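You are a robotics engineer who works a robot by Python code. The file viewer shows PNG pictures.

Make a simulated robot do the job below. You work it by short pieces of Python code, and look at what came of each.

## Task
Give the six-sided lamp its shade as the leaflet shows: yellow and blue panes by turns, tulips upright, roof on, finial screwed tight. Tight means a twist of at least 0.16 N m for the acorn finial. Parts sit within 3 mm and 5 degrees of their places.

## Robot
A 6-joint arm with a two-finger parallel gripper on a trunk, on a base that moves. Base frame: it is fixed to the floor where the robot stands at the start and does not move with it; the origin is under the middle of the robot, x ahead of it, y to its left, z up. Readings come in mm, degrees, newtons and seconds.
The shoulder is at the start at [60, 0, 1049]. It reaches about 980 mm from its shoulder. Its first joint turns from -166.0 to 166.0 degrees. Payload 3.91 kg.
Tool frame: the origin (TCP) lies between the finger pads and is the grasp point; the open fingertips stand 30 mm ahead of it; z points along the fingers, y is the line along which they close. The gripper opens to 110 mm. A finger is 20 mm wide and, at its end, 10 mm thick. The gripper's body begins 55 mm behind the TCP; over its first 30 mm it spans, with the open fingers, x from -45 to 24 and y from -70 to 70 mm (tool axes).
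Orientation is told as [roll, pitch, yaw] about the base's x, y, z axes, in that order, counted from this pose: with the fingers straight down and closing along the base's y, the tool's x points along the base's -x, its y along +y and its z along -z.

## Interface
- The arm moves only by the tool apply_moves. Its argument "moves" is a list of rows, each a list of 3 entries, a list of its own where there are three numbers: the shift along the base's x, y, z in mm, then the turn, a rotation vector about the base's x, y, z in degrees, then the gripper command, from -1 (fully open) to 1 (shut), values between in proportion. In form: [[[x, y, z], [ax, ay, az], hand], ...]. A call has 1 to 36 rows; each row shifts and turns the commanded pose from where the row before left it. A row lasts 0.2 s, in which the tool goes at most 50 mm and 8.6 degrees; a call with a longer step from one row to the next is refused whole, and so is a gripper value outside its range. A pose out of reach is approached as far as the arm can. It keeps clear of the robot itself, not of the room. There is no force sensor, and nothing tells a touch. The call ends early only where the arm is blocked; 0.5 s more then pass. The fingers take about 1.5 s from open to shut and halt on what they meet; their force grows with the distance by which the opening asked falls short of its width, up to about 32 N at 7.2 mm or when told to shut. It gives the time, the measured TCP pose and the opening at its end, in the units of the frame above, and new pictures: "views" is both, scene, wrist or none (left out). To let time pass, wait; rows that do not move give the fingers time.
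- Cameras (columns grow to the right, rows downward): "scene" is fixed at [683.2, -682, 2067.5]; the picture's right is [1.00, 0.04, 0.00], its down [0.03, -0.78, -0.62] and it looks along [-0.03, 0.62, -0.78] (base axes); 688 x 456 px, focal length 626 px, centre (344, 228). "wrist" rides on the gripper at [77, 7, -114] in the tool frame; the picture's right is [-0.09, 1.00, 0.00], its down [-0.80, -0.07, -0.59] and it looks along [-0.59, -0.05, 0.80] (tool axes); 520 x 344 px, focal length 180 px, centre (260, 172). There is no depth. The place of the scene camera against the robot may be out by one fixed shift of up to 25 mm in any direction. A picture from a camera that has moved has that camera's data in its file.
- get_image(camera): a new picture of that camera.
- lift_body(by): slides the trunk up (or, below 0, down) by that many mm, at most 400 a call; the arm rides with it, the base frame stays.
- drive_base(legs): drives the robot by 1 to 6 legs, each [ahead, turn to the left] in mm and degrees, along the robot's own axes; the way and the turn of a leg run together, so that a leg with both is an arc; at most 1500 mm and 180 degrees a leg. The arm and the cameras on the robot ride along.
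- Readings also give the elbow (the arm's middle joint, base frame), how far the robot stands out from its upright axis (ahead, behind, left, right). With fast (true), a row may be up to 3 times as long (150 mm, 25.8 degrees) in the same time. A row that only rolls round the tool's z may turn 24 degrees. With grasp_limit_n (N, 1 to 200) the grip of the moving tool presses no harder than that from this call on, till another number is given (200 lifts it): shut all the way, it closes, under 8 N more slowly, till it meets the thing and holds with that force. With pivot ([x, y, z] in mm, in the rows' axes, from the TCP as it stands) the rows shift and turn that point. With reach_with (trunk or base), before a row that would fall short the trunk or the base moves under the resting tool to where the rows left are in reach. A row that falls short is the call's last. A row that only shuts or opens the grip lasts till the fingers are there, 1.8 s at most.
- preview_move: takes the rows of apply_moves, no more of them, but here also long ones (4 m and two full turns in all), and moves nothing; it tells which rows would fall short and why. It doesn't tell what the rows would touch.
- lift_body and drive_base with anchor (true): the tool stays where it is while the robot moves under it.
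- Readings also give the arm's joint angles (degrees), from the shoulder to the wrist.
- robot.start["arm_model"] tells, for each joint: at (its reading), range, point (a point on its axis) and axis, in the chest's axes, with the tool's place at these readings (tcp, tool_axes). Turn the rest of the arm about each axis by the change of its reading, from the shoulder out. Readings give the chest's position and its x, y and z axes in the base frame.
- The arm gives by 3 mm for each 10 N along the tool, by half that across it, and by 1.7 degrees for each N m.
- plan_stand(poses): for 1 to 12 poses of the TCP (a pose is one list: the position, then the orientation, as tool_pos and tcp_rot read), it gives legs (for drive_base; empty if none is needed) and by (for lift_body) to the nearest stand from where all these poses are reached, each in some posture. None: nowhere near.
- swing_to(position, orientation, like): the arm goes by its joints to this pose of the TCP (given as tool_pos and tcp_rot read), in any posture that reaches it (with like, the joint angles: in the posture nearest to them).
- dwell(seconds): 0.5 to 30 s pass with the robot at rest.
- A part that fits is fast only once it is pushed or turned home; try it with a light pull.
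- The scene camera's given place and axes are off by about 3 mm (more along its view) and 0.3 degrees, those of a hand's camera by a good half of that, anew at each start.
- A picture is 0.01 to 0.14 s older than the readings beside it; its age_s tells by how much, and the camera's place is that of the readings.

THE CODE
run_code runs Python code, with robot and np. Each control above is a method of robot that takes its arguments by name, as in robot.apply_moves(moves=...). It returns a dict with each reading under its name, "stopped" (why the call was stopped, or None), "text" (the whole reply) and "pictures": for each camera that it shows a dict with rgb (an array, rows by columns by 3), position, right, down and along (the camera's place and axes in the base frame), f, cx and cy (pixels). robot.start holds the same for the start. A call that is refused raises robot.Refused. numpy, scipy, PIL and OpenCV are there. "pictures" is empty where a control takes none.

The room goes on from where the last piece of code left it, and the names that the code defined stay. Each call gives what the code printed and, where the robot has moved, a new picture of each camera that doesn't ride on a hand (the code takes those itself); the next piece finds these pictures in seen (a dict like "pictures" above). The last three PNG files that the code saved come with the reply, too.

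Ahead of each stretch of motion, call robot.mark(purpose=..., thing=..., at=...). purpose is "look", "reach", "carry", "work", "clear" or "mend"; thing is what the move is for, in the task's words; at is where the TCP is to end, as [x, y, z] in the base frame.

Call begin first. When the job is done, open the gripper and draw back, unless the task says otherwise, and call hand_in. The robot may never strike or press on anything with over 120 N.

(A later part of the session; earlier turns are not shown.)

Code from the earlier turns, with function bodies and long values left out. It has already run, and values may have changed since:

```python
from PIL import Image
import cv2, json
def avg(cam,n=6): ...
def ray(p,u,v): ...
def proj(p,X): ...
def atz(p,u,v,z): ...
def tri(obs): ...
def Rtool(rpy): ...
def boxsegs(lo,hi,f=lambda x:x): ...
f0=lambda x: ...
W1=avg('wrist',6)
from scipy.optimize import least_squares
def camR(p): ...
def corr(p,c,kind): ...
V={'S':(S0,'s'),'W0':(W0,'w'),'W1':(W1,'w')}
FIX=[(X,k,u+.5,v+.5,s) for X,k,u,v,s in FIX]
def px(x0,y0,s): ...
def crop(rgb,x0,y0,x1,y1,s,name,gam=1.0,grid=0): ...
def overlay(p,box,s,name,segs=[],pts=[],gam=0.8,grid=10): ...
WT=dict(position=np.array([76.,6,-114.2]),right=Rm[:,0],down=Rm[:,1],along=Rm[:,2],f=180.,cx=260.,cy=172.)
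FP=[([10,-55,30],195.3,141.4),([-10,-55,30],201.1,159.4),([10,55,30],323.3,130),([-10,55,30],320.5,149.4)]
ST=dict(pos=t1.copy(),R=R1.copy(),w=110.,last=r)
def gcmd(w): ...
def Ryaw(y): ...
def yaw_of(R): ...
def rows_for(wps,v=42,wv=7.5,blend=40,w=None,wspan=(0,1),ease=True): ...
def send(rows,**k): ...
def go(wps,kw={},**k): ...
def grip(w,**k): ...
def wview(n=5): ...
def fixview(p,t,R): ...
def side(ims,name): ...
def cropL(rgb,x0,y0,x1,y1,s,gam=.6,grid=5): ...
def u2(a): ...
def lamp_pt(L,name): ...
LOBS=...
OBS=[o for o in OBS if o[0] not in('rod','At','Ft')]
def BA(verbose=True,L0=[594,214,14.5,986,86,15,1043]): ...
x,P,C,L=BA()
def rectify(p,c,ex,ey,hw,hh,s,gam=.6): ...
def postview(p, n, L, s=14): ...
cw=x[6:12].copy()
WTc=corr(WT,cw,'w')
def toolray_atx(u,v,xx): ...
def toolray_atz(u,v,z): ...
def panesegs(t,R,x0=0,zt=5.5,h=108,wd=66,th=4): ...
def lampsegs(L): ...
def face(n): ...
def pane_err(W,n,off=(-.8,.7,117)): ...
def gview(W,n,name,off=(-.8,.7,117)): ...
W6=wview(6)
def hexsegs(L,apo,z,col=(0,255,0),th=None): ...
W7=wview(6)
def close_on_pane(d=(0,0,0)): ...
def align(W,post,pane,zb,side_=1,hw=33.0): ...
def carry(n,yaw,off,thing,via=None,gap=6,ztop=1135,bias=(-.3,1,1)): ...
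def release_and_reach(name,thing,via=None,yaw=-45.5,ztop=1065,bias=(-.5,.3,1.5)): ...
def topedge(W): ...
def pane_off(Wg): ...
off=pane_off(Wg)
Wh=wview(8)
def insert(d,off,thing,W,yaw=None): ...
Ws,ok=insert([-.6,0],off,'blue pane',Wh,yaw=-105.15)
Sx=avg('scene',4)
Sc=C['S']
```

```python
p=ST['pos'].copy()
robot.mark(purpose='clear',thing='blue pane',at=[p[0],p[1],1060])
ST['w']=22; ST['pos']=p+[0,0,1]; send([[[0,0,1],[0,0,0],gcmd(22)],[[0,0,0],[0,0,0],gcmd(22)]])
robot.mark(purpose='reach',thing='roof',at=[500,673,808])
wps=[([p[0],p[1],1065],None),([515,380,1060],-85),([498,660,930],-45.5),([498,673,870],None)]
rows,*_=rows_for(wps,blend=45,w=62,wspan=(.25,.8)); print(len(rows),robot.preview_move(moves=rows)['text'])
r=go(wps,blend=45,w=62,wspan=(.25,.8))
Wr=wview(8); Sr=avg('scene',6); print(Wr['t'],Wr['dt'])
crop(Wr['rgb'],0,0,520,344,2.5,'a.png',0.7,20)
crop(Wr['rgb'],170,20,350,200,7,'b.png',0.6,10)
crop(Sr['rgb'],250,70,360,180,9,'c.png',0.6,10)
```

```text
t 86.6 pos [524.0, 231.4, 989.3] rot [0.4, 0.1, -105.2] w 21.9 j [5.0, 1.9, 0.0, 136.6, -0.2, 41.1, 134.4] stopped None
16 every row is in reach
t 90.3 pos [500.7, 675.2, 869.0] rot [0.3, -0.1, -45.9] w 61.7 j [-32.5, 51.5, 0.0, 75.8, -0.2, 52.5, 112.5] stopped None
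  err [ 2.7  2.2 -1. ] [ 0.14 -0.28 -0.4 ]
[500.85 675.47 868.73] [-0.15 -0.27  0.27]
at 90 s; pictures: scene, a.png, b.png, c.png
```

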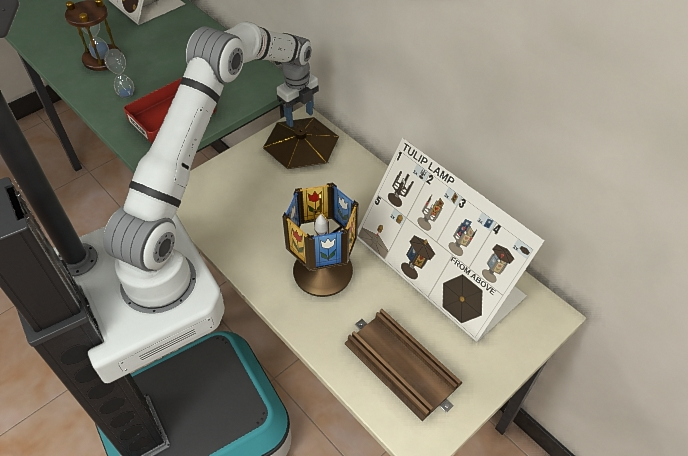

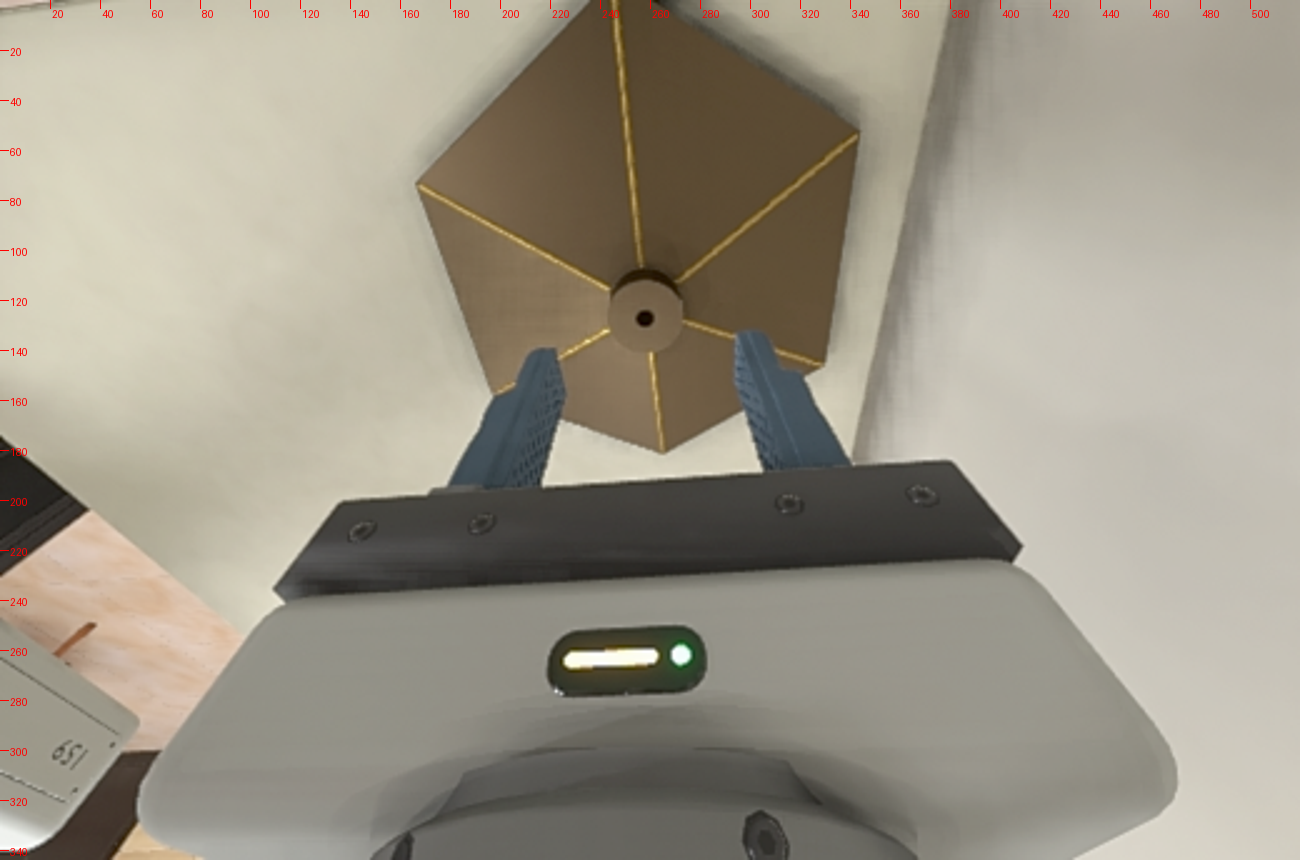

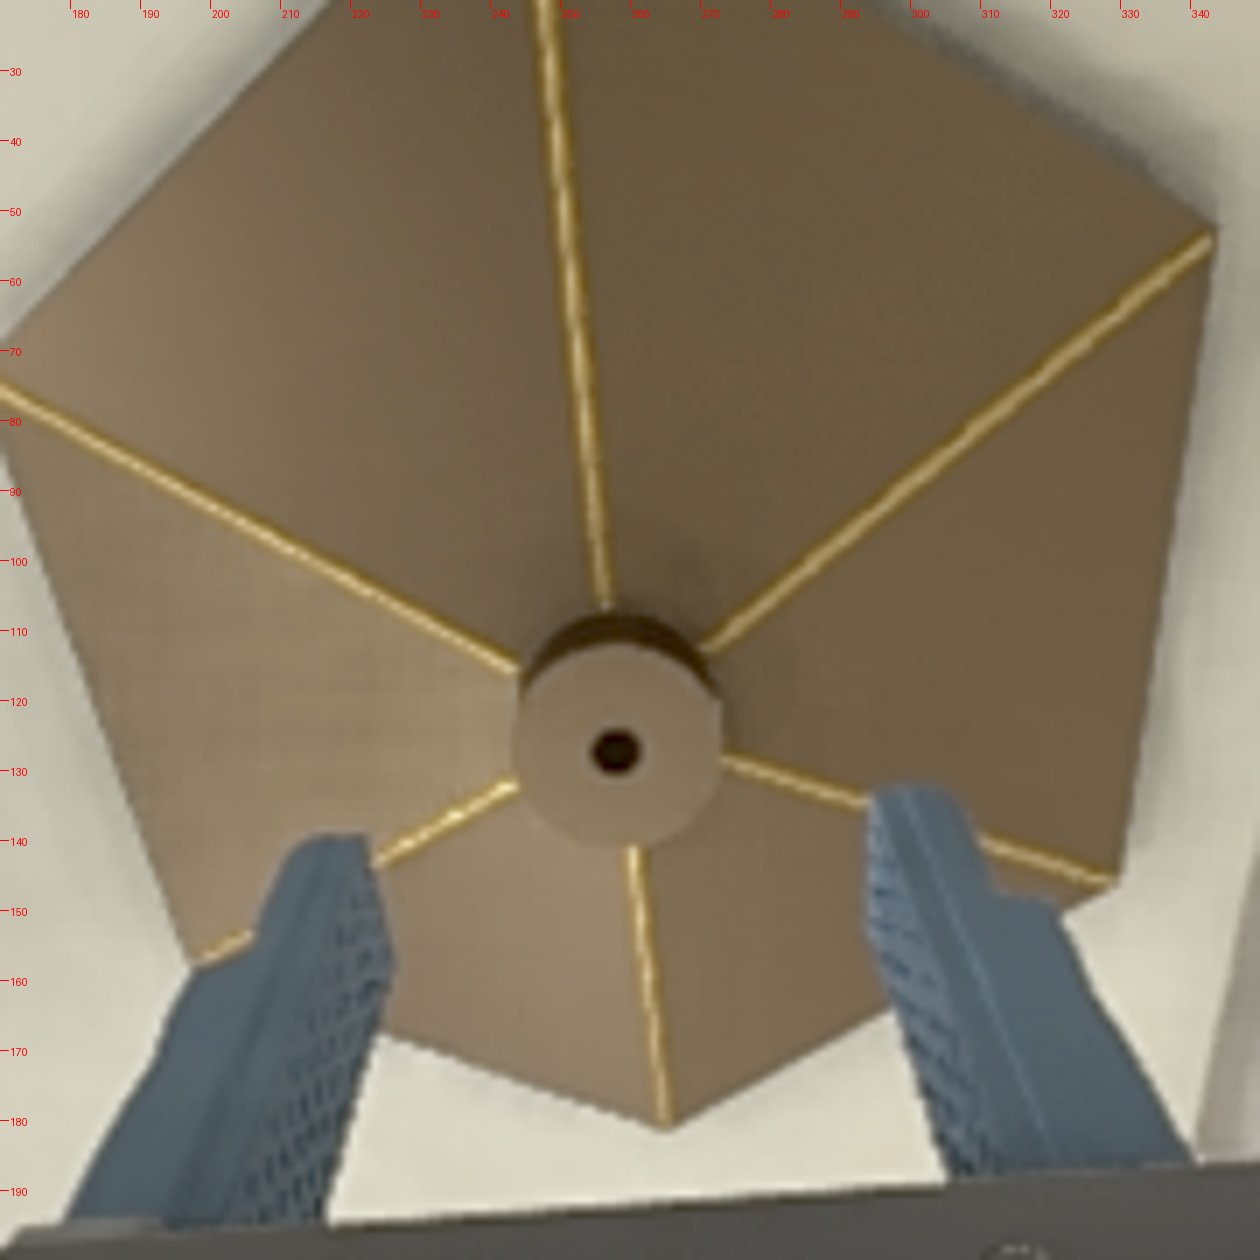

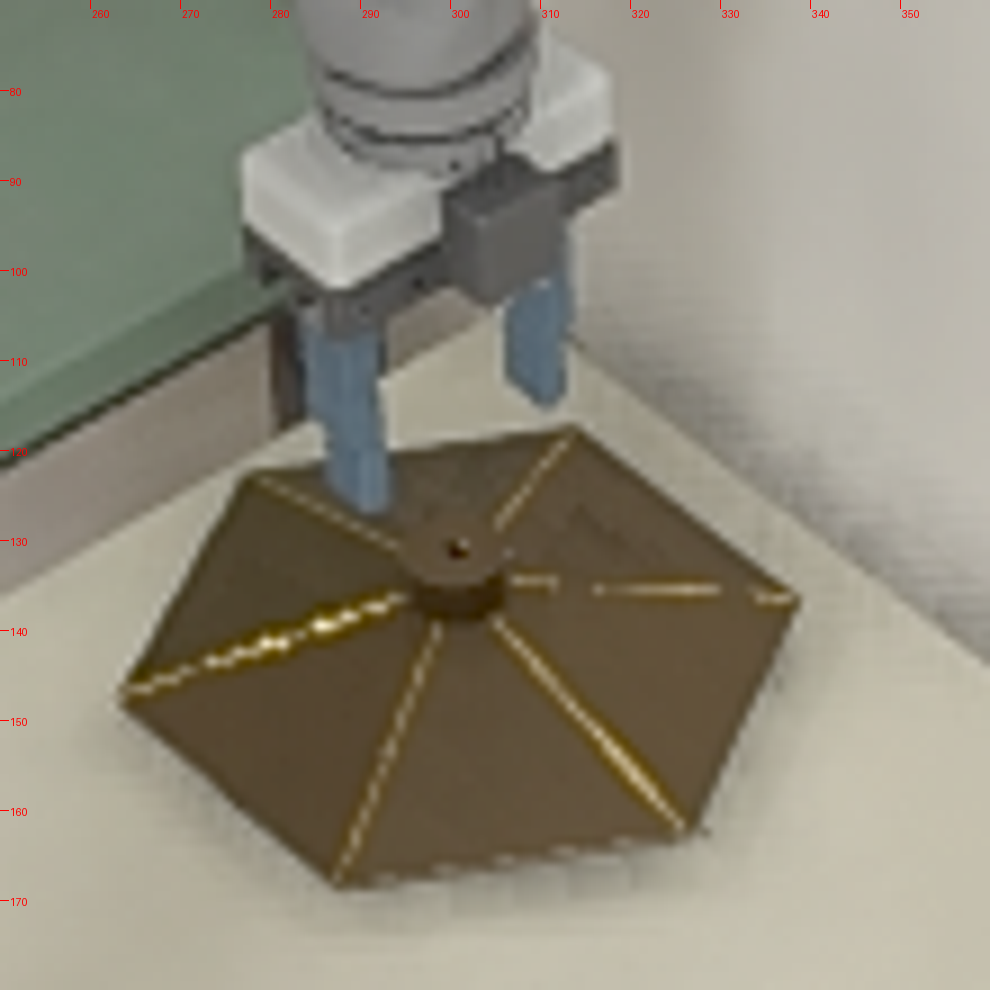

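```python
Wc=corr(Wr,cw,'w')
def roof_pts(q):
    cx,cy,th,Rr,ze,zk=q[:6]; return np.array([np.array([cx,cy,ze])+Rr*u2(th+60*k) for k in range(6)]+[[cx,cy,zk]])
a=px(255,105,9); b=px(410,75,11)
RO=[(Wc,[(166.4,73.2),(343.7,52.3),(329.8,146.3),(265.1,181.7),(197.5,158.2)],(258.0,127.3),.3),
    (C['S'],[a(*w) for w in [(72,380),(290,574),(645,519),(756,286),(203,157),(528,110)]],a(413,235),.5),
    (C['W1'],[b(*w) for w in [(1095,120),(522,257),(150,690),(287,935),(738,845),(1155,468)]],b(803,653),.6)]
q0=np.array([500,673,14.4,114.6,745,790.])
def res(q):
    X=roof_pts(q); out=[]
    for i,(p_,cs_,h,s) in enumerate(RO):
        uv=proj(p_,X)+(q[6+2*(i-1):8+2*(i-1)] if i else 0)
        for c_ in cs_: k=np.linalg.norm(uv[:6]-c_,axis=1).argmin(); out.append((uv[k]-c_)/s)
        out.append((uv[6]-h)/s)
    out.append(q[6:]/.6)
    return np.concatenate(out)
s=least_squares(res,np.r_[q0,0,0,0,0]); RF=s.x; print(RF,s.cost,np.sqrt(np.diag(np.linalg.inv(s.jac.T@s.jac))))
zk=RF[5]
for uv in [(257,111.6),(259.3,140.8),(243,127),(273.2,126)]: print(np.linalg.norm(atz(Wc,*uv,zk)[:2]-RF[:2]))
for z in range(int(zk)-20,int(zk)-8,2): print(z,np.linalg.norm(atz(Wc,257.5,107.2,z)[:2]-RF[:2]))
print('hole r',np.linalg.norm(atz(Wc,254.5,127.4,zk)-atz(Wc,261.6,127.2,zk))/2)
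print(Wr['R'].T@(np.r_[RF[:2],zk]-Wr['t']))
```

```text
[501.89 672.56  14.66 115.09 748.05 791.61  -0.44   0.45  -0.07  -0.6 ] 5.73364634103908 [0.23 0.26 0.08 0.41 0.86 0.99 0.2  0.3  0.39 0.24]
17.449759039177017
16.620541548609495
16.580137052185286
17.004369564516434
771 15.798532114945502
773 16.399146681975804
775 16.9998355331417
777 17.600591062736967
779 18.201406668399006
781 18.802276591043494
hole r 3.9518573835745108
[-2.73 -1.65 77.12]
at 90 s; pictures: none, as the robot has not moved
```

```python
r=go([(ST['pos']+[.8,-1.8,-25],None),(ST['pos']+[.8,-1.8,-61],None)],v=22,w=50,blend=5)
Wr2=wview(8); print(Wr2['t'])
def holepos(W,box):
    x0,y0,x1,y1=box; g=W['rgb'][y0:y1,x0:x1].astype(float).mean(2); bg=np.percentile(g,75); m=np.clip((bg-g)/(bg-g.min()),0,1); m[m<.3]=0
    Y,X=np.mgrid[y0:y1,x0:x1]+.5; return (X*m).sum()/m.sum(),(Y*m).sum()/m.sum()
print(proj(corr(Wr2,cw,'w'),np.r_[RF[:2],zk]))
crop(Wr2['rgb'],195,100,325,200,9,'a.png',0.6,10)
```

```text
t 92.6 pos [501.2, 671.6, 808.0] rot [0.2, -0.1, -45.9] w 49.6 j [-32.4, 56.6, 0.0, 76.1, -0.2, 47.1, 112.4] stopped None
  err [ 2.4  0.4 -1. ] [ 0.07 -0.21 -0.4 ]
[501.23 672.82 808.05]
[259.23 153.47]
at 93 s; pictures: scene, a.png
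```

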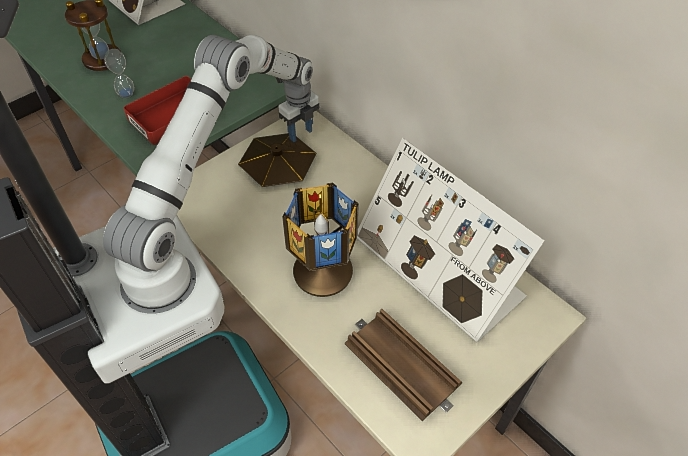

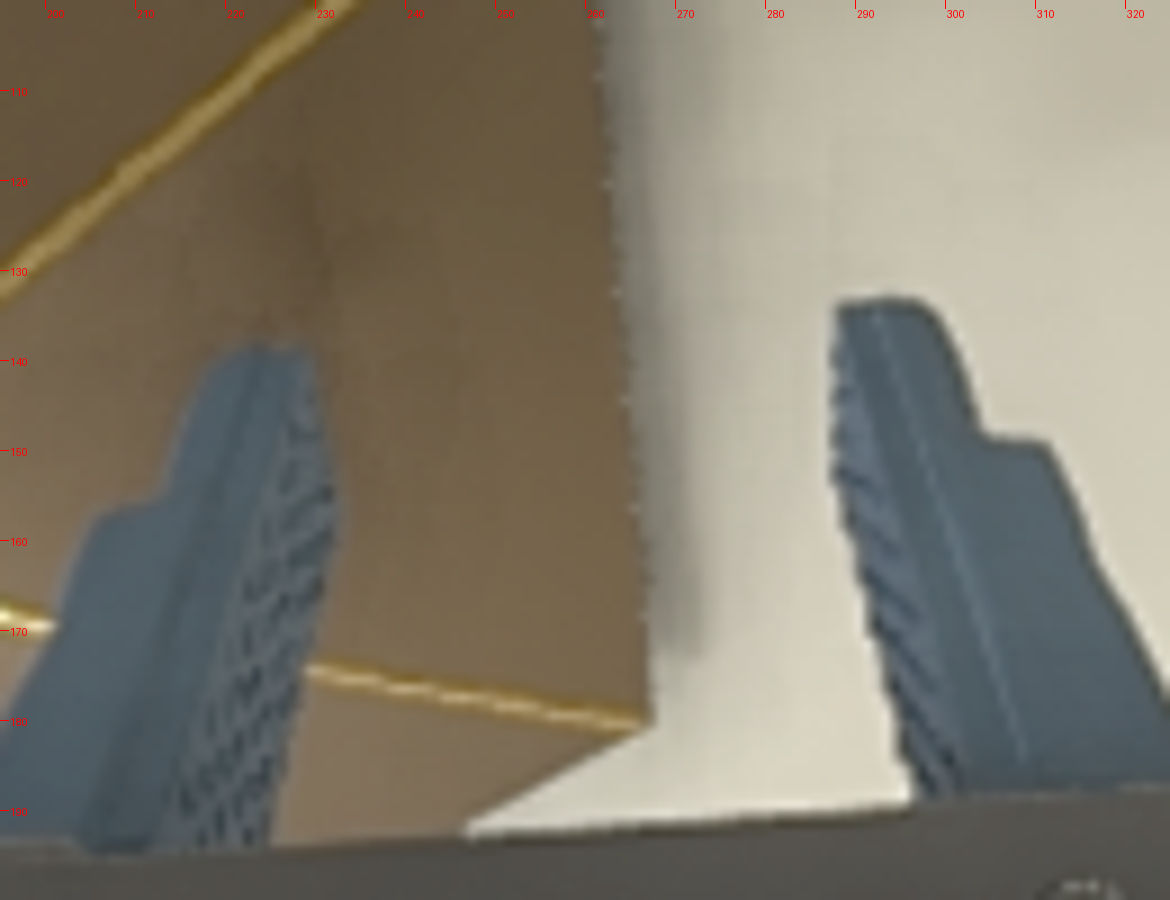

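```python
print(ST['last']['text'])
Sa=avg('scene',5); Wa=wview(6)
crop(Wr2['rgb'],0,0,520,344,1.5,None,0.7,20)
side([crop(Wr2['rgb'],0,0,340,220,2.2,None,0.7,20),crop(Wa['rgb'],0,0,340,220,2.2,None,0.7,20)],'a.png')
crop(Sa['rgb'],215,85,345,215,8,'b.png',0.6,10)
print(np.abs(Wa['rgb'].astype(float)-Wr2['rgb']).mean(), np.abs(Sa['rgb'].astype(float)-seen['scene']['rgb'])[120:200,230:330].mean())
```

```text
time_s: 92.6
tool_pos: [501.2, 671.6, 808.0]
tcp_rot: [0.2, -0.1, -45.9]
gripper_width: 49.6
joint angles: [-32.4, 56.6, 0.0, 76.1, -0.2, 47.1, 112.4]
elbow: [381.2, 398.8, 1236.5]
joints allow a turn about the tool's z of: [60.0, -280.0]
trunk travel left (down, up): [-474.0, 136.0]
robot x, y, heading: [189.3, 43.4, 34.2]
stands out: [671.0, 260.0, 451.0, 263.0]
chest position: [188.9, 40.4, 1049.0]
chest axes: [[0.8284, 0.5602, -0.0002], [-0.5602, 0.8284, -0.0001], [0.0001, 0.0002, 1.0]]
0.651419946332737 0.62225
at 93 s; pictures: a.png, b.png
```

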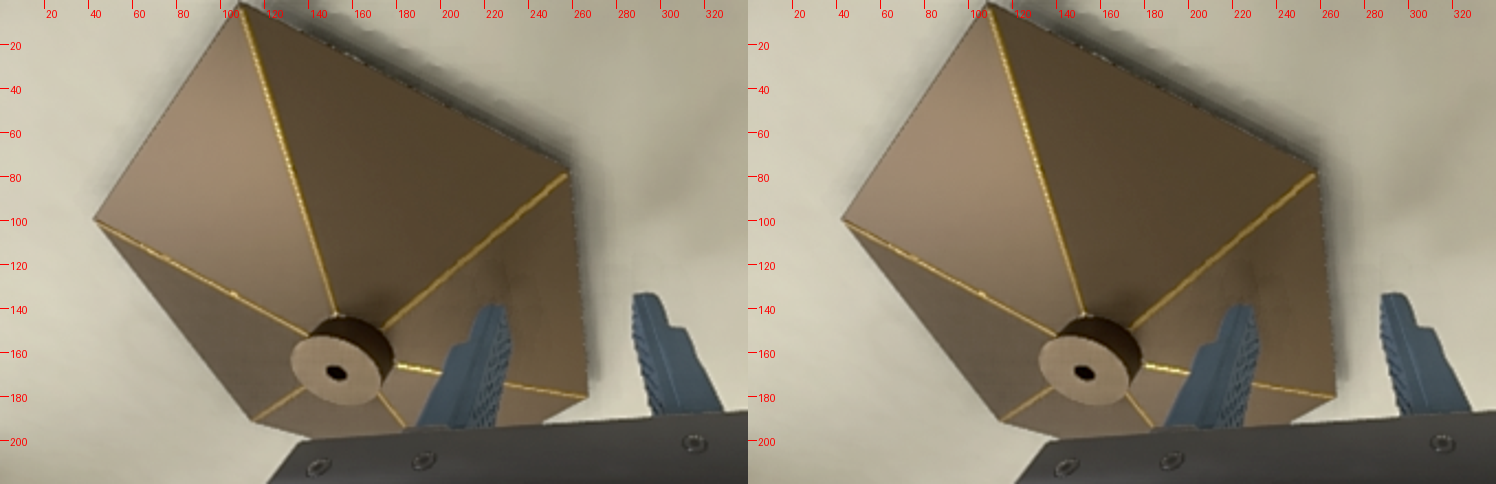

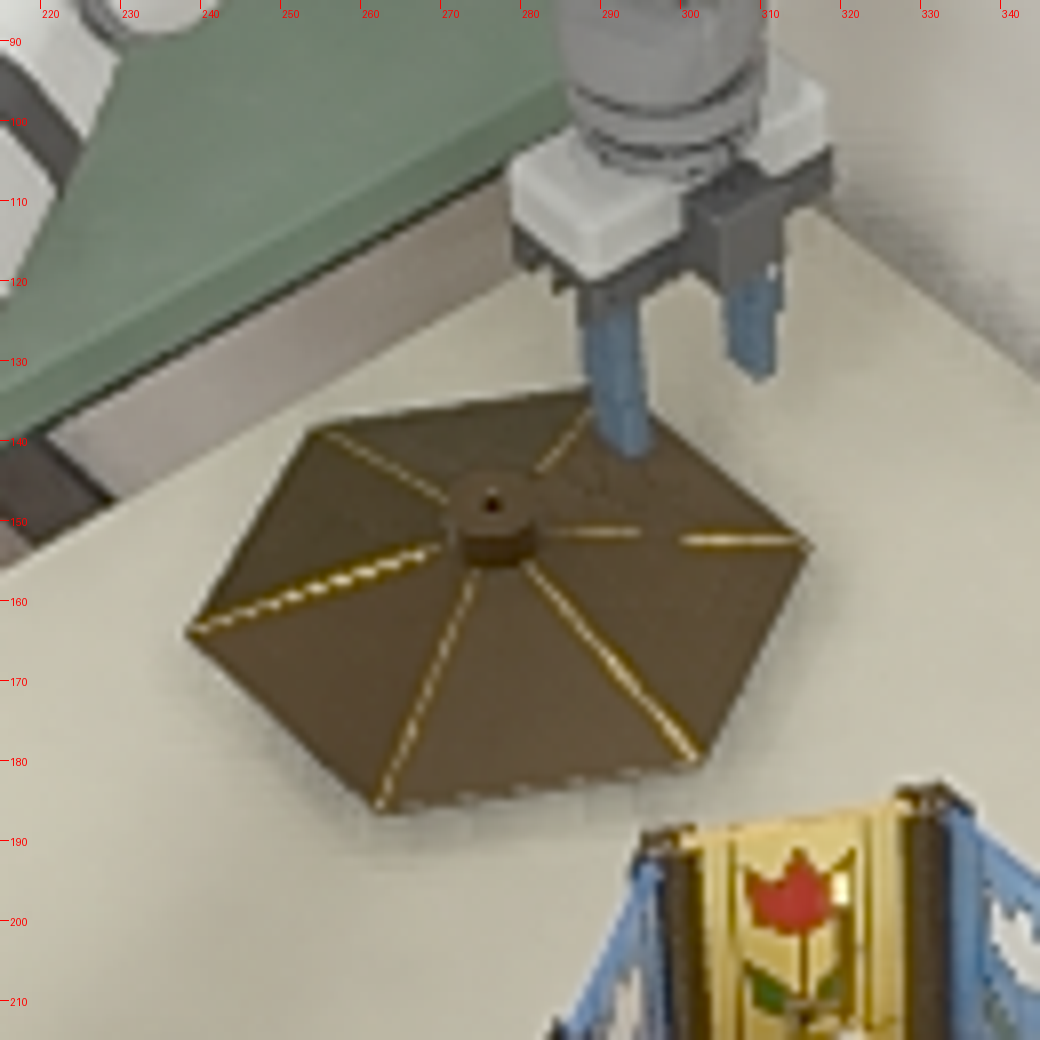

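```python
def roof_fit(RO,q0,fix):
    def full(x): return np.r_[x[:3],fix]
    def res(x):
        X=roof_pts(full(x)); out=[]
        for p_,cs_,h,s in RO:
            uv=proj(p_,X)
            for c_ in cs_: k=np.linalg.norm(uv[:6]-c_,axis=1).argmin(); out.append((uv[k]-c_)/s)
            out.append((uv[6]-h)/s)
        return np.concatenate(out)
    s=least_squares(res,q0); print(s.x,s.cost,s.fun.round(1)); return s.x
h=holepos(Wa,(144,161,162,178)); print(h)
q=roof_fit([(corr(Wa,cw,'w'),[(42.7,99.1),(259.1,78),(267.3,180.9),(114.1,191.4)],h,.4)],[435,605,14.6],RF[3:6])
a=px(215,85,8)
q2=roof_fit([(C['S'],[a(*w) for w in [(185,634),(378,815),(703,767),(813,545),(312,428)]],a(492,504),.5)],[435,605,14.6],RF[3:6])
print(atz(corr(Wa,cw,'w'),*h,zk))
```

```text
(np.float64(153.05996961640713), np.float64(169.56722369920243))
[438.86 600.42  13.96] 0.48487468323098853 [ 0.6 -0.1 -0.1  0.2  0.  -0.4 -0.1 -0.3 -0.5  0.1]
[438.09 597.57  14.18] 0.5747336866174064 [-0.1  0.5  0.1 -0.   0.  -0.1  0.1  0.2 -0.1 -0.9  0.1  0.2]
[438.97 600.55 791.61]
at 93 s; pictures: none, as the robot has not moved
```

```python
robot.mark(purpose='mend',thing='roof',at=[438.9,600.4,808])
p=ST['pos'].copy(); d=np.array([438.9-501.2,600.4-672.8,0])
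r=go([(p+[0,0,34],None),(p+d+[0,0,34],-46.0),(p+d+[0,0,20],None)],v=30,w=56,blend=16)
Wr3=wview(6); uv=proj(corr(Wr3,cw,'w'),[438.9,600.4,zk]); print(Wr3['t'],uv)
u,v=uv.round().astype(int); h=holepos(Wr3,(u-10,v-10,u+10,v+10)); Xh=atz(corr(Wr3,cw,'w'),*h,zk); print(h,Xh,Xh-Wr3['t'])
crop(Wr3['rgb'],195,90,325,200,8,'a.png',0.6,10)
```

```text
t 94.5 pos [438.5, 599.6, 828.9] rot [0.3, -0.1, -45.9] w 55.8 j [-35.3, 44.6, 0.0, 98.3, -0.3, 36.9, 115.4] stopped None
  err [ 2.   0.8 -0.1] [ 0.14 -0.29  0.1 ]
[438.75 600.62 828.83] [258.78 141.64]
(np.float64(258.59164613305774), np.float64(141.45159367299894)) [438.64 600.44 791.61] [ -0.11  -0.18 -37.22]
at 94 s; pictures: scene, a.png
```

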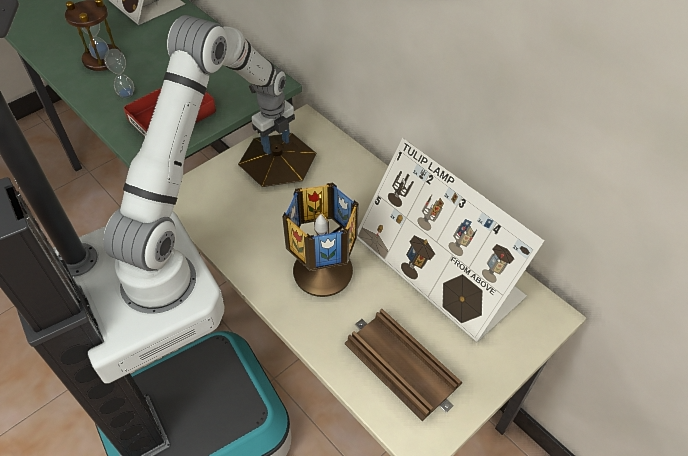

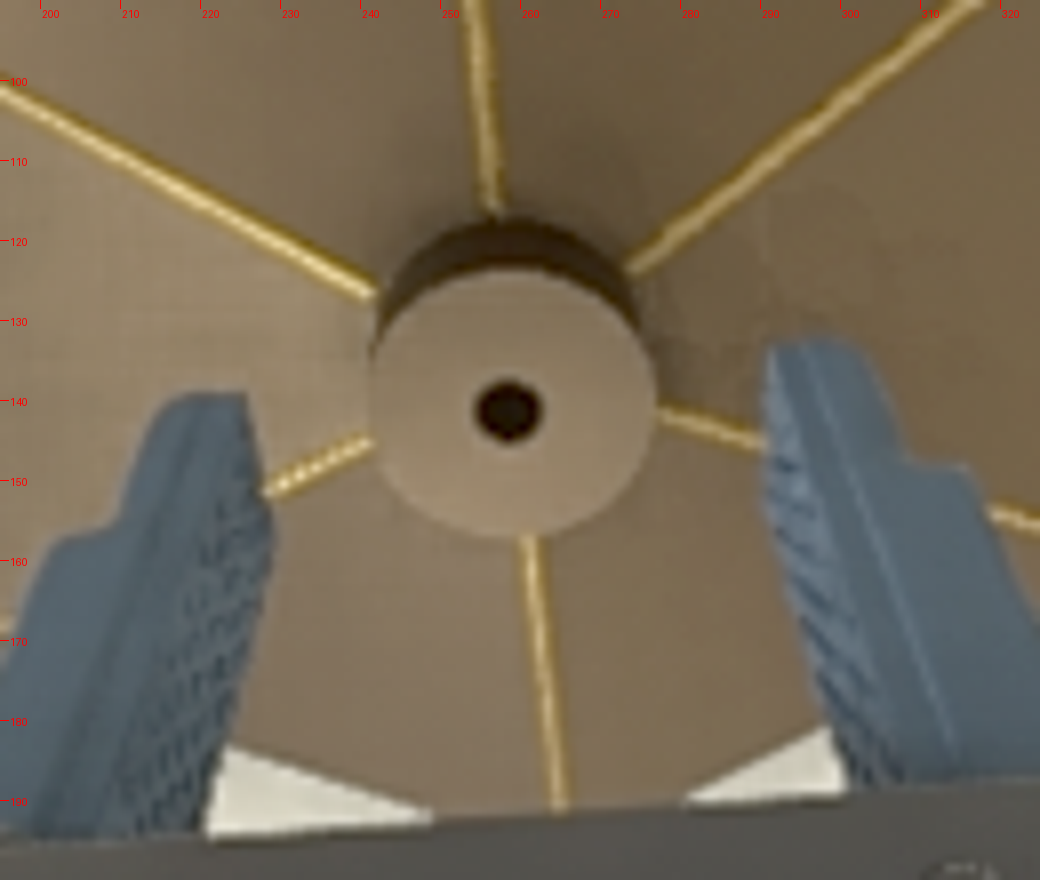

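```python
robot.mark(purpose='reach',thing='roof',at=[438.7,600.4,807.5])
r=go([(ST['pos']+[0,0,-21.3],None)],v=12,w=46)
Wr4=wview(4); uv=proj(corr(Wr4,cw,'w'),[438.7,600.4,zk]); u,v=uv.round().astype(int); h=holepos(Wr4,(u-10,v-10,u+10,v+10)); print(uv,h)
im=crop(Wr4['rgb'],215,110,305,200,8,None,0.6,10)
if np.linalg.norm(uv-h)<2.5 and Wr4['rgb'][v,u].mean()<50:
    r=grip(0,grasp_limit_n=200)
Wr5=wview(6); h=holepos(Wr5,(u-10,v-10,u+10,v+10)); print(h,Wr5['t'],toolray_atz(*h,Wr5['t'][2]-zk))
side([im,crop(Wr5['rgb'],215,110,305,200,8,None,0.6,10)],'a.png')
```

```text
t 95.7 pos [437.1, 600.1, 806.6] rot [0.4, -0.1, -46.2] w 45.8 j [-35.4, 47.1, 0.0, 98.1, -0.4, 34.6, 116.1] stopped None
  err [ 0.6  1.3 -1.1] [ 0.21 -0.36 -0.2 ]
[260.1 156.5] (np.float64(260.0210862619808), np.float64(155.88926517571886))
t 96.6 pos [436.0, 600.5, 807.0] rot [0.3, 0.0, -46.2] w 33.5 j [-35.4, 47.1, 0.0, 97.9, -0.2, 34.9, 115.9] stopped None
(np.float64(259.1175457864585), np.float64(155.71216123957373)) [436.66 601.64 806.65] [-1.94  0.03 15.04]
at 97 s; pictures: scene, a.png
```

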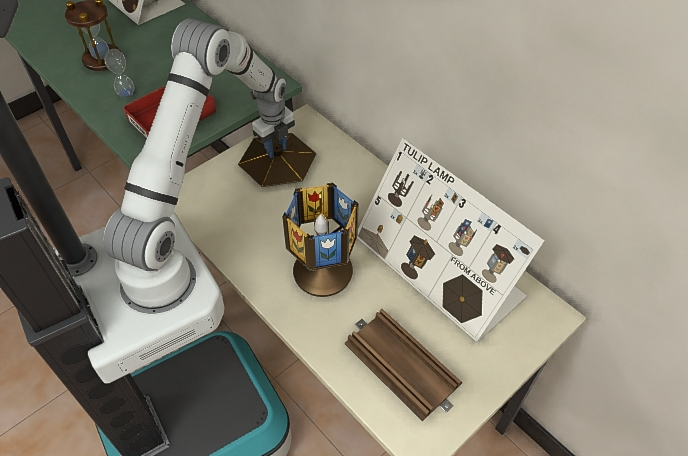

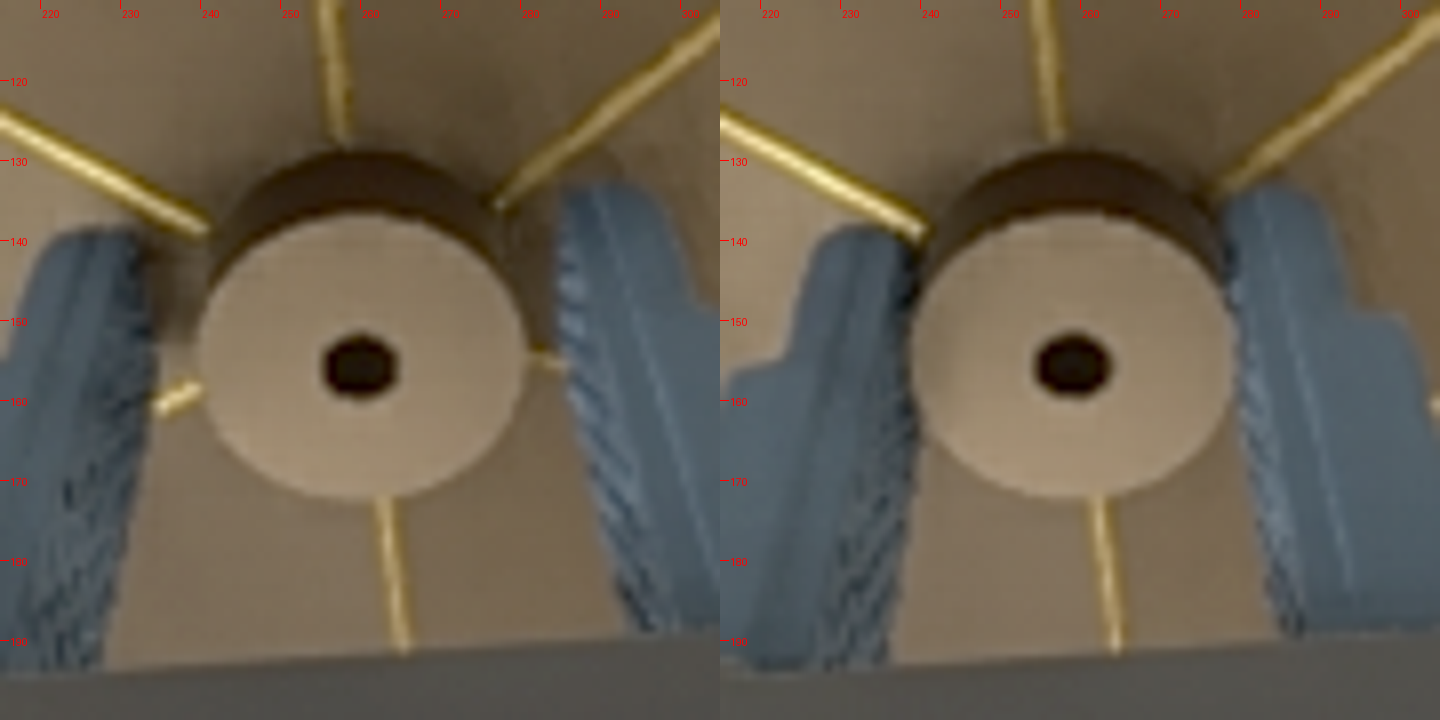

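```python
hole_t=np.array([-1.9,0,15.0])
yawP=-45.7
tcp=np.array([L[0],L[1],0])-Ryaw(yawP)@hole_t*[1,1,0]
robot.mark(purpose='carry',thing='roof',at=[tcp[0],tcp[1],1044])
p=ST['pos'].copy(); tgt=np.r_[tcp[:2]-[2.0,0.3],1120]
wps=[(p+[0,0,90],None),([465,520,1140],None),([tgt[0],tgt[1],1145],yawP),(tgt,None)]
rows,*_=rows_for(wps,blend=70,v=36); print(len(rows),robot.preview_move(moves=rows)['text'])
r=go(wps,blend=70,v=36)
Wt=wview(8); St=avg('scene',8); print(Wt['t'],Wt['dt'],tcp)
h=holepos(Wt,(249,146,269,166)); print(h)
crop(Wt['rgb'],0,0,520,344,2.5,'a.png',0.8,20)
crop(St['rgb'],260,130,385,300,7,'b.png',0.7,10)
```

```text
21 every row is in reach
t 101.3 pos [590.8, 214.3, 1120.3] rot [0.2, 0.1, -45.8] w 33.5 j [12.4, -1.5, 0.0, 116.6, 0.1, 64.8, 67.4] stopped None
  err [-0.31 -0.53  0.3 ] [ 0.21 -0.07 -0.1 ]
[ 591.27  214.89 1120.46] [-0.47 -0.59 -0.16] [593.11 215.13   0.  ]
(np.float64(259.09593459603775), np.float64(155.7204003529156))
at 101 s; pictures: scene, a.png, b.png
```

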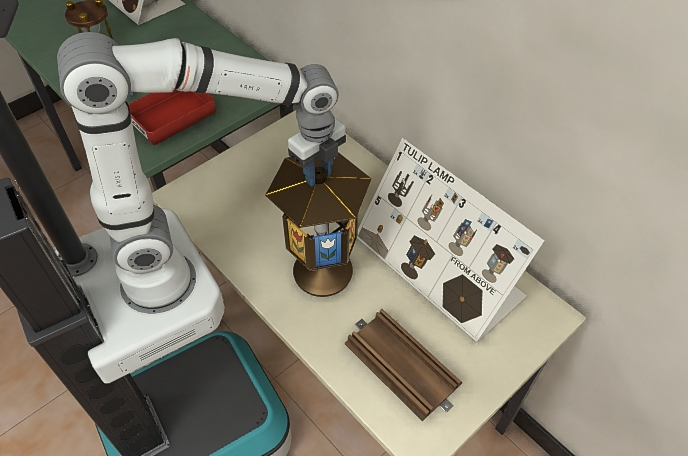

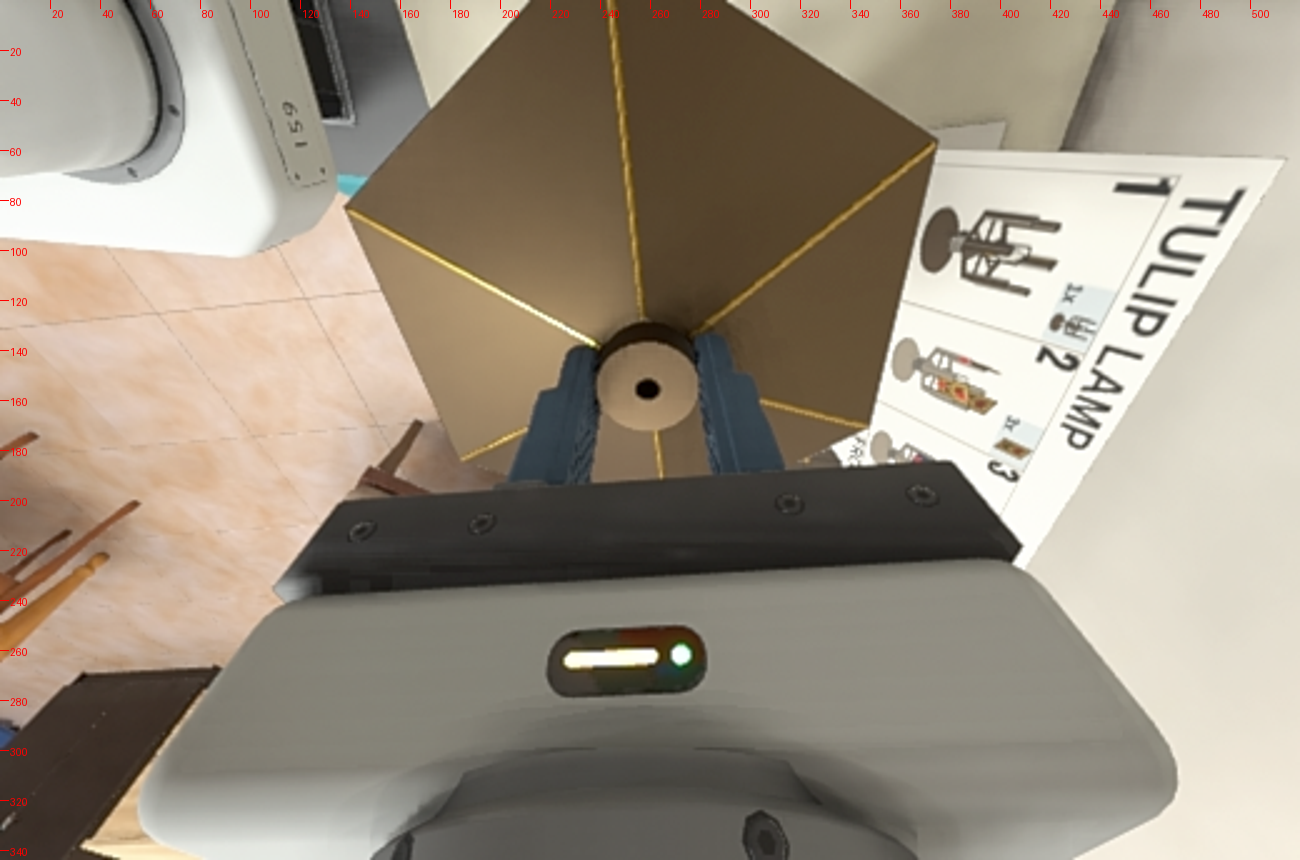

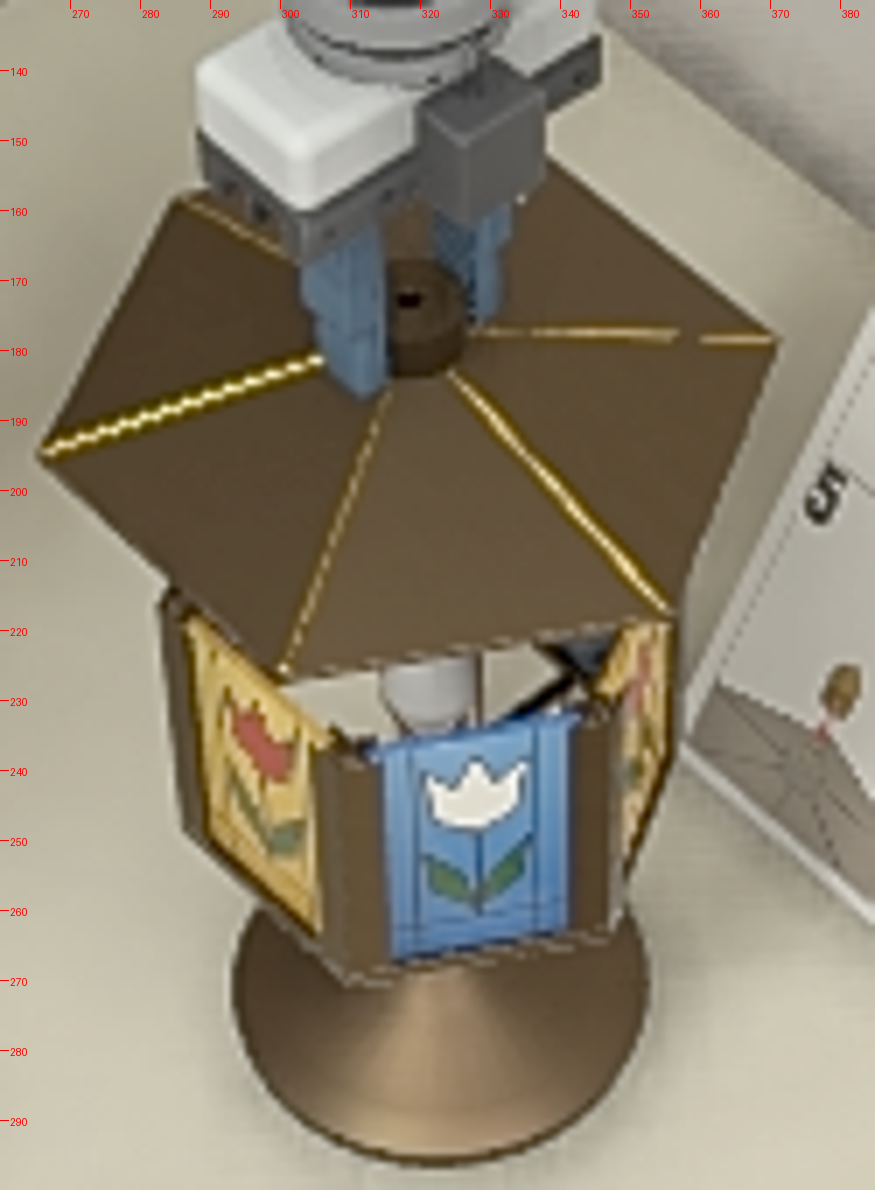

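```python
Sc=C['S']
BL=atz(Sc,357.5,237.5,738); BR=atz(Sc,477,341.5,738); TL,e=tri([(Sc,402.8,138.3),(corr(Wt,cw,'w'),515,63)]); print(BL,BR,TL,e)
ex=(BR-BL)/np.linalg.norm(BR-BL); ey=TL-BL; ey-=ex*(ey@ex); Hh=np.linalg.norm(ey); ey/=Hh; print(ex,ey,Hh,np.linalg.norm(BR-BL))
def leafrect(p,s=2):
    X,Y=np.meshgrid((np.arange(int(240*s))+.5)/s,(np.arange(int(Hh*s))+.5)/s)
    uv=proj(p,TL+X[...,None]*ex-Y[...,None]*ey)-.5
    return cv2.remap(p['rgb'],uv[...,0].astype(np.float32),uv[...,1].astype(np.float32),cv2.INTER_CUBIC)
views={'W4':C['W4'],'Wt':corr(Wt,cw,'w'),'W0':C['W0'],'S':Sc,'W6':corr(W6,cw,'w'),'W7':corr(W7,cw,'w')}
LR={k:leafrect(p) for k,p in views.items()}
side([Image.fromarray(LR[k]) for k in ['W4','Wt','W0']],'a.png'); side([Image.fromarray(LR[k]) for k in ['S','W6','W7']],'b.png')
```

```text
[678.21 328.99 738.  ] [967.53  35.6  738.  ] [ 778.85  436.94 1000.26] [array([ 0.1, -0.2]), array([-0.9,  0.2])]
[ 0.7  -0.71  0.  ] [0.35 0.34 0.87] 300.87351807164106 412.0412626447783
at 101 s; pictures: a.png, b.png
```

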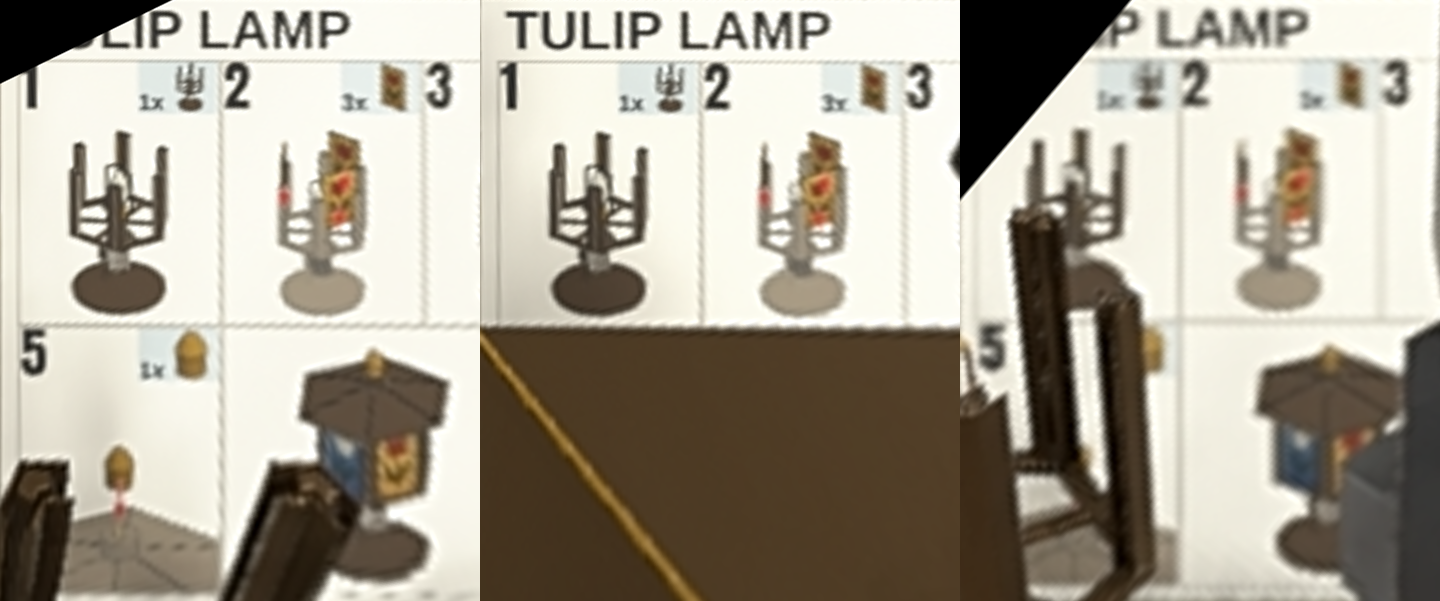

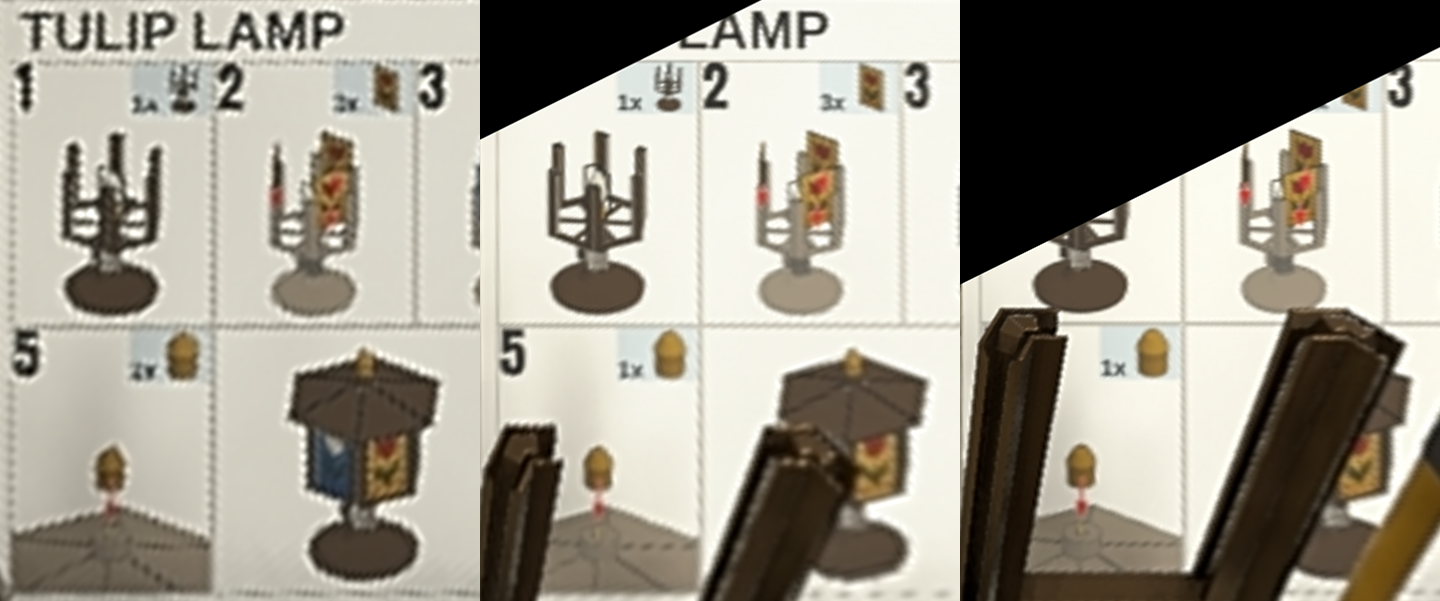

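```python
feat={'lamp1top':(120,160),'lamp1mid':(120,225),'base1':(120,287),'ic1':(185,90),'two':(238,86),'ic2':(390,90),'three':(438,86),'l2':(335,175),'l2l':(285,195),'base2':(322,290),'LA':(235,32),'MP':(315,32),'five':(35,355),'ic5':(188,357),'fin5':(120,470),'roof':(375,375)}
def gray(a): return cv2.GaussianBlur(cv2.cvtColor(a,cv2.COLOR_RGB2GRAY).astype(np.float32),(0,0),1.8)
def match(ref,img,c,hw=26,sr=14):
    x_,y_=c; A=np.pad(gray(ref),60,mode='edge'); B=np.pad(gray(img),60,mode='edge'); x_+=60;y_+=60
    m=cv2.matchTemplate(B[y_-hw-sr:y_+hw+sr,x_-hw-sr:x_+hw+sr],A[y_-hw:y_+hw,x_-hw:x_+hw],cv2.TM_CCOEFF_NORMED)
    j,i=np.unravel_index(m.argmax(),m.shape)
    if not(0<i<2*sr and 0<j<2*sr): return None,0
    sub=lambda a,b,c:(a-c)/(2*(a-2*b+c))
    return np.array([i-sr+sub(m[j,i-1],m[j,i],m[j,i+1]),j-sr+sub(m[j-1,i],m[j,i],m[j+1,i])]),m.max()
def leafobs(k,p,thr=.93):
    out=[]; im=leafrect(p)
    for n,c_ in feat.items():
        d,sc=match(LR['W4'],im,c_)
        if sc>thr:
            q_=(np.array(c_)+d)/2; out.append(('lf'+n,k,*proj(p,TL+q_[0]*ex-q_[1]*ey),.25))
    return out
OBS=[o for o in OBS if not o[0].startswith('lf')]
V['Wt']=(Wt,'w');V['W6']=(W6,'w');V['W7']=(W7,'w')
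for k,p_ in views.items():
    o=leafobs(k,p_,.93 if k not in('S','W0') else .88); OBS+=o; print(k,len(o))
cnt={}
for o in OBS: cnt[o[0]]=cnt.get(o[0],0)+1
OBS=[o for o in OBS if cnt[o[0]]>1]
def BA(verbose=False,L0=[594,214,14.5,986,86,15,1043],sig=1.1):
    names=sorted({o[0] for o in OBS}); wv=[k for k in V if V[k][1]=='w']
    X0=[tri([(V[o[1]][0],o[2],o[3]) for o in OBS if o[0]==n])[0] for n in names]
    def cams(x):
        C={}
        for k,(p,kd) in V.items():
            C[k]=corr(p,x[:6],'s') if kd=='s' else corr(p,x[6:12]+x[12+6*wv.index(k):18+6*wv.index(k)],'w')
        return C
    n0=12+6*len(wv); n1=n0+7
    def res(x):
        C=cams(x); P=dict(zip(names,x[n1:].reshape(-1,3))); out=[x[:3]/12,x[3:6]/.3,x[6:9]/.8,x[9:12]/.17,x[12:n0]/np.tile([sig,sig,sig,.07,.07,.07],len(wv))]
        for n,k,u,v,s in OBS: out.append((proj(C[k],P[n])-[u,v])/s)
        for n,k,u,v,s in LOBS: out.append((proj(C[k],lamp_pt(x[n0:n1],n))-[u,v])/s)
        for X,k,u,v,s in FIX: out.append((proj(C[k],X)-[u,v])/(s*1.3))
        q=corr(WT,x[6:12],'w')
        for X,u,v in FP: out.append((proj(q,np.array(X)*[.93,1,.97])-[u,v])/[.4,.8])
        return np.concatenate(out)
    s=least_squares(res,np.r_[np.zeros(n0),L0,np.ravel(X0)],loss='soft_l1',max_nfev=30)
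    x=s.x; P=dict(zip(names,x[n1:].reshape(-1,3))); C=cams(x); L=x[n0:n1]
    print('scene',x[:6],'wrist',x[6:12],'cost',s.cost,'\nlamp',L)
    for i,k in enumerate(wv): print(k,x[12+6*i:18+6*i])
    return x,P,C,L
a=px(260,130,7)
OBS=[o for o in OBS if o[0]!='hole']+[('hole','S',*a(409,299),.3),('hole','Wt',*h,.15)]
x2,P2,C2,L2=BA()
H1=C2['Wt']['position']+camR(C2['Wt'])@(camR(WTc).T@(hole_t-WTc['position']))
print('hole by wrist',H1,H1[:2]-L2[:2],'tri',P2['hole'],P2['hole'][:2]-L2[:2])
print('hole by scene at z',atz(C2['S'],*a(409,299),H1[2])[:2]-L2[:2], 'by readings',(Wt['t']+Wt['R']@hole_t)[:2]-L[:2])
for k in views: print(k,np.array([proj(C2[k],P2[o[0]])-o[2:4] for o in OBS if o[1]==k and o[0].startswith('lf')]).std(0))
```

```text
W4 16
Wt 12
W0 12
S 16
W6 15
W7 5
scene [ -6.87   6.48 -10.47  -0.15   0.34  -0.14] wrist [ 0.11 -0.04  0.23 -0.09 -0.04  0.06] cost 34.290913845057105 
lamp [ 594.58  213.87   14.6   985.1    86.     13.81 1038.94]
W0 [-0.11 -0.06  0.25  0.01  0.   -0.01]
W1 [-0.12 -0.02 -0.1   0.   -0.03  0.03]
W2 [ 0.04 -0.36 -0.6   0.01 -0.   -0.  ]
W4 [ 0.25 -0.33  0.19 -0.02  0.   -0.02]
Wt [-0.01  0.01 -0.01 -0.02  0.01 -0.01]
W6 [-0.04  0.53  0.   -0.   -0.    0.02]
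W7 [-0.33 -0.28 -0.83  0.01  0.   -0.  ]
hole by wrist [ 592.68  213.47 1105.49] [-1.9 -0.4] tri [ 592.33  213.91 1106.42] [-2.24  0.03]
hole by scene at z [-2.4   0.74] by readings [-1.83 -0.2 ]
W4 [0.04 0.02]
Wt [0.04 0.06]
W0 [0.04 0.04]
S [0.04 0.06]
W6 [0.02 0.02]
W7 [0.07 0.07]
at 101 s; pictures: none, as the robot has not moved
```

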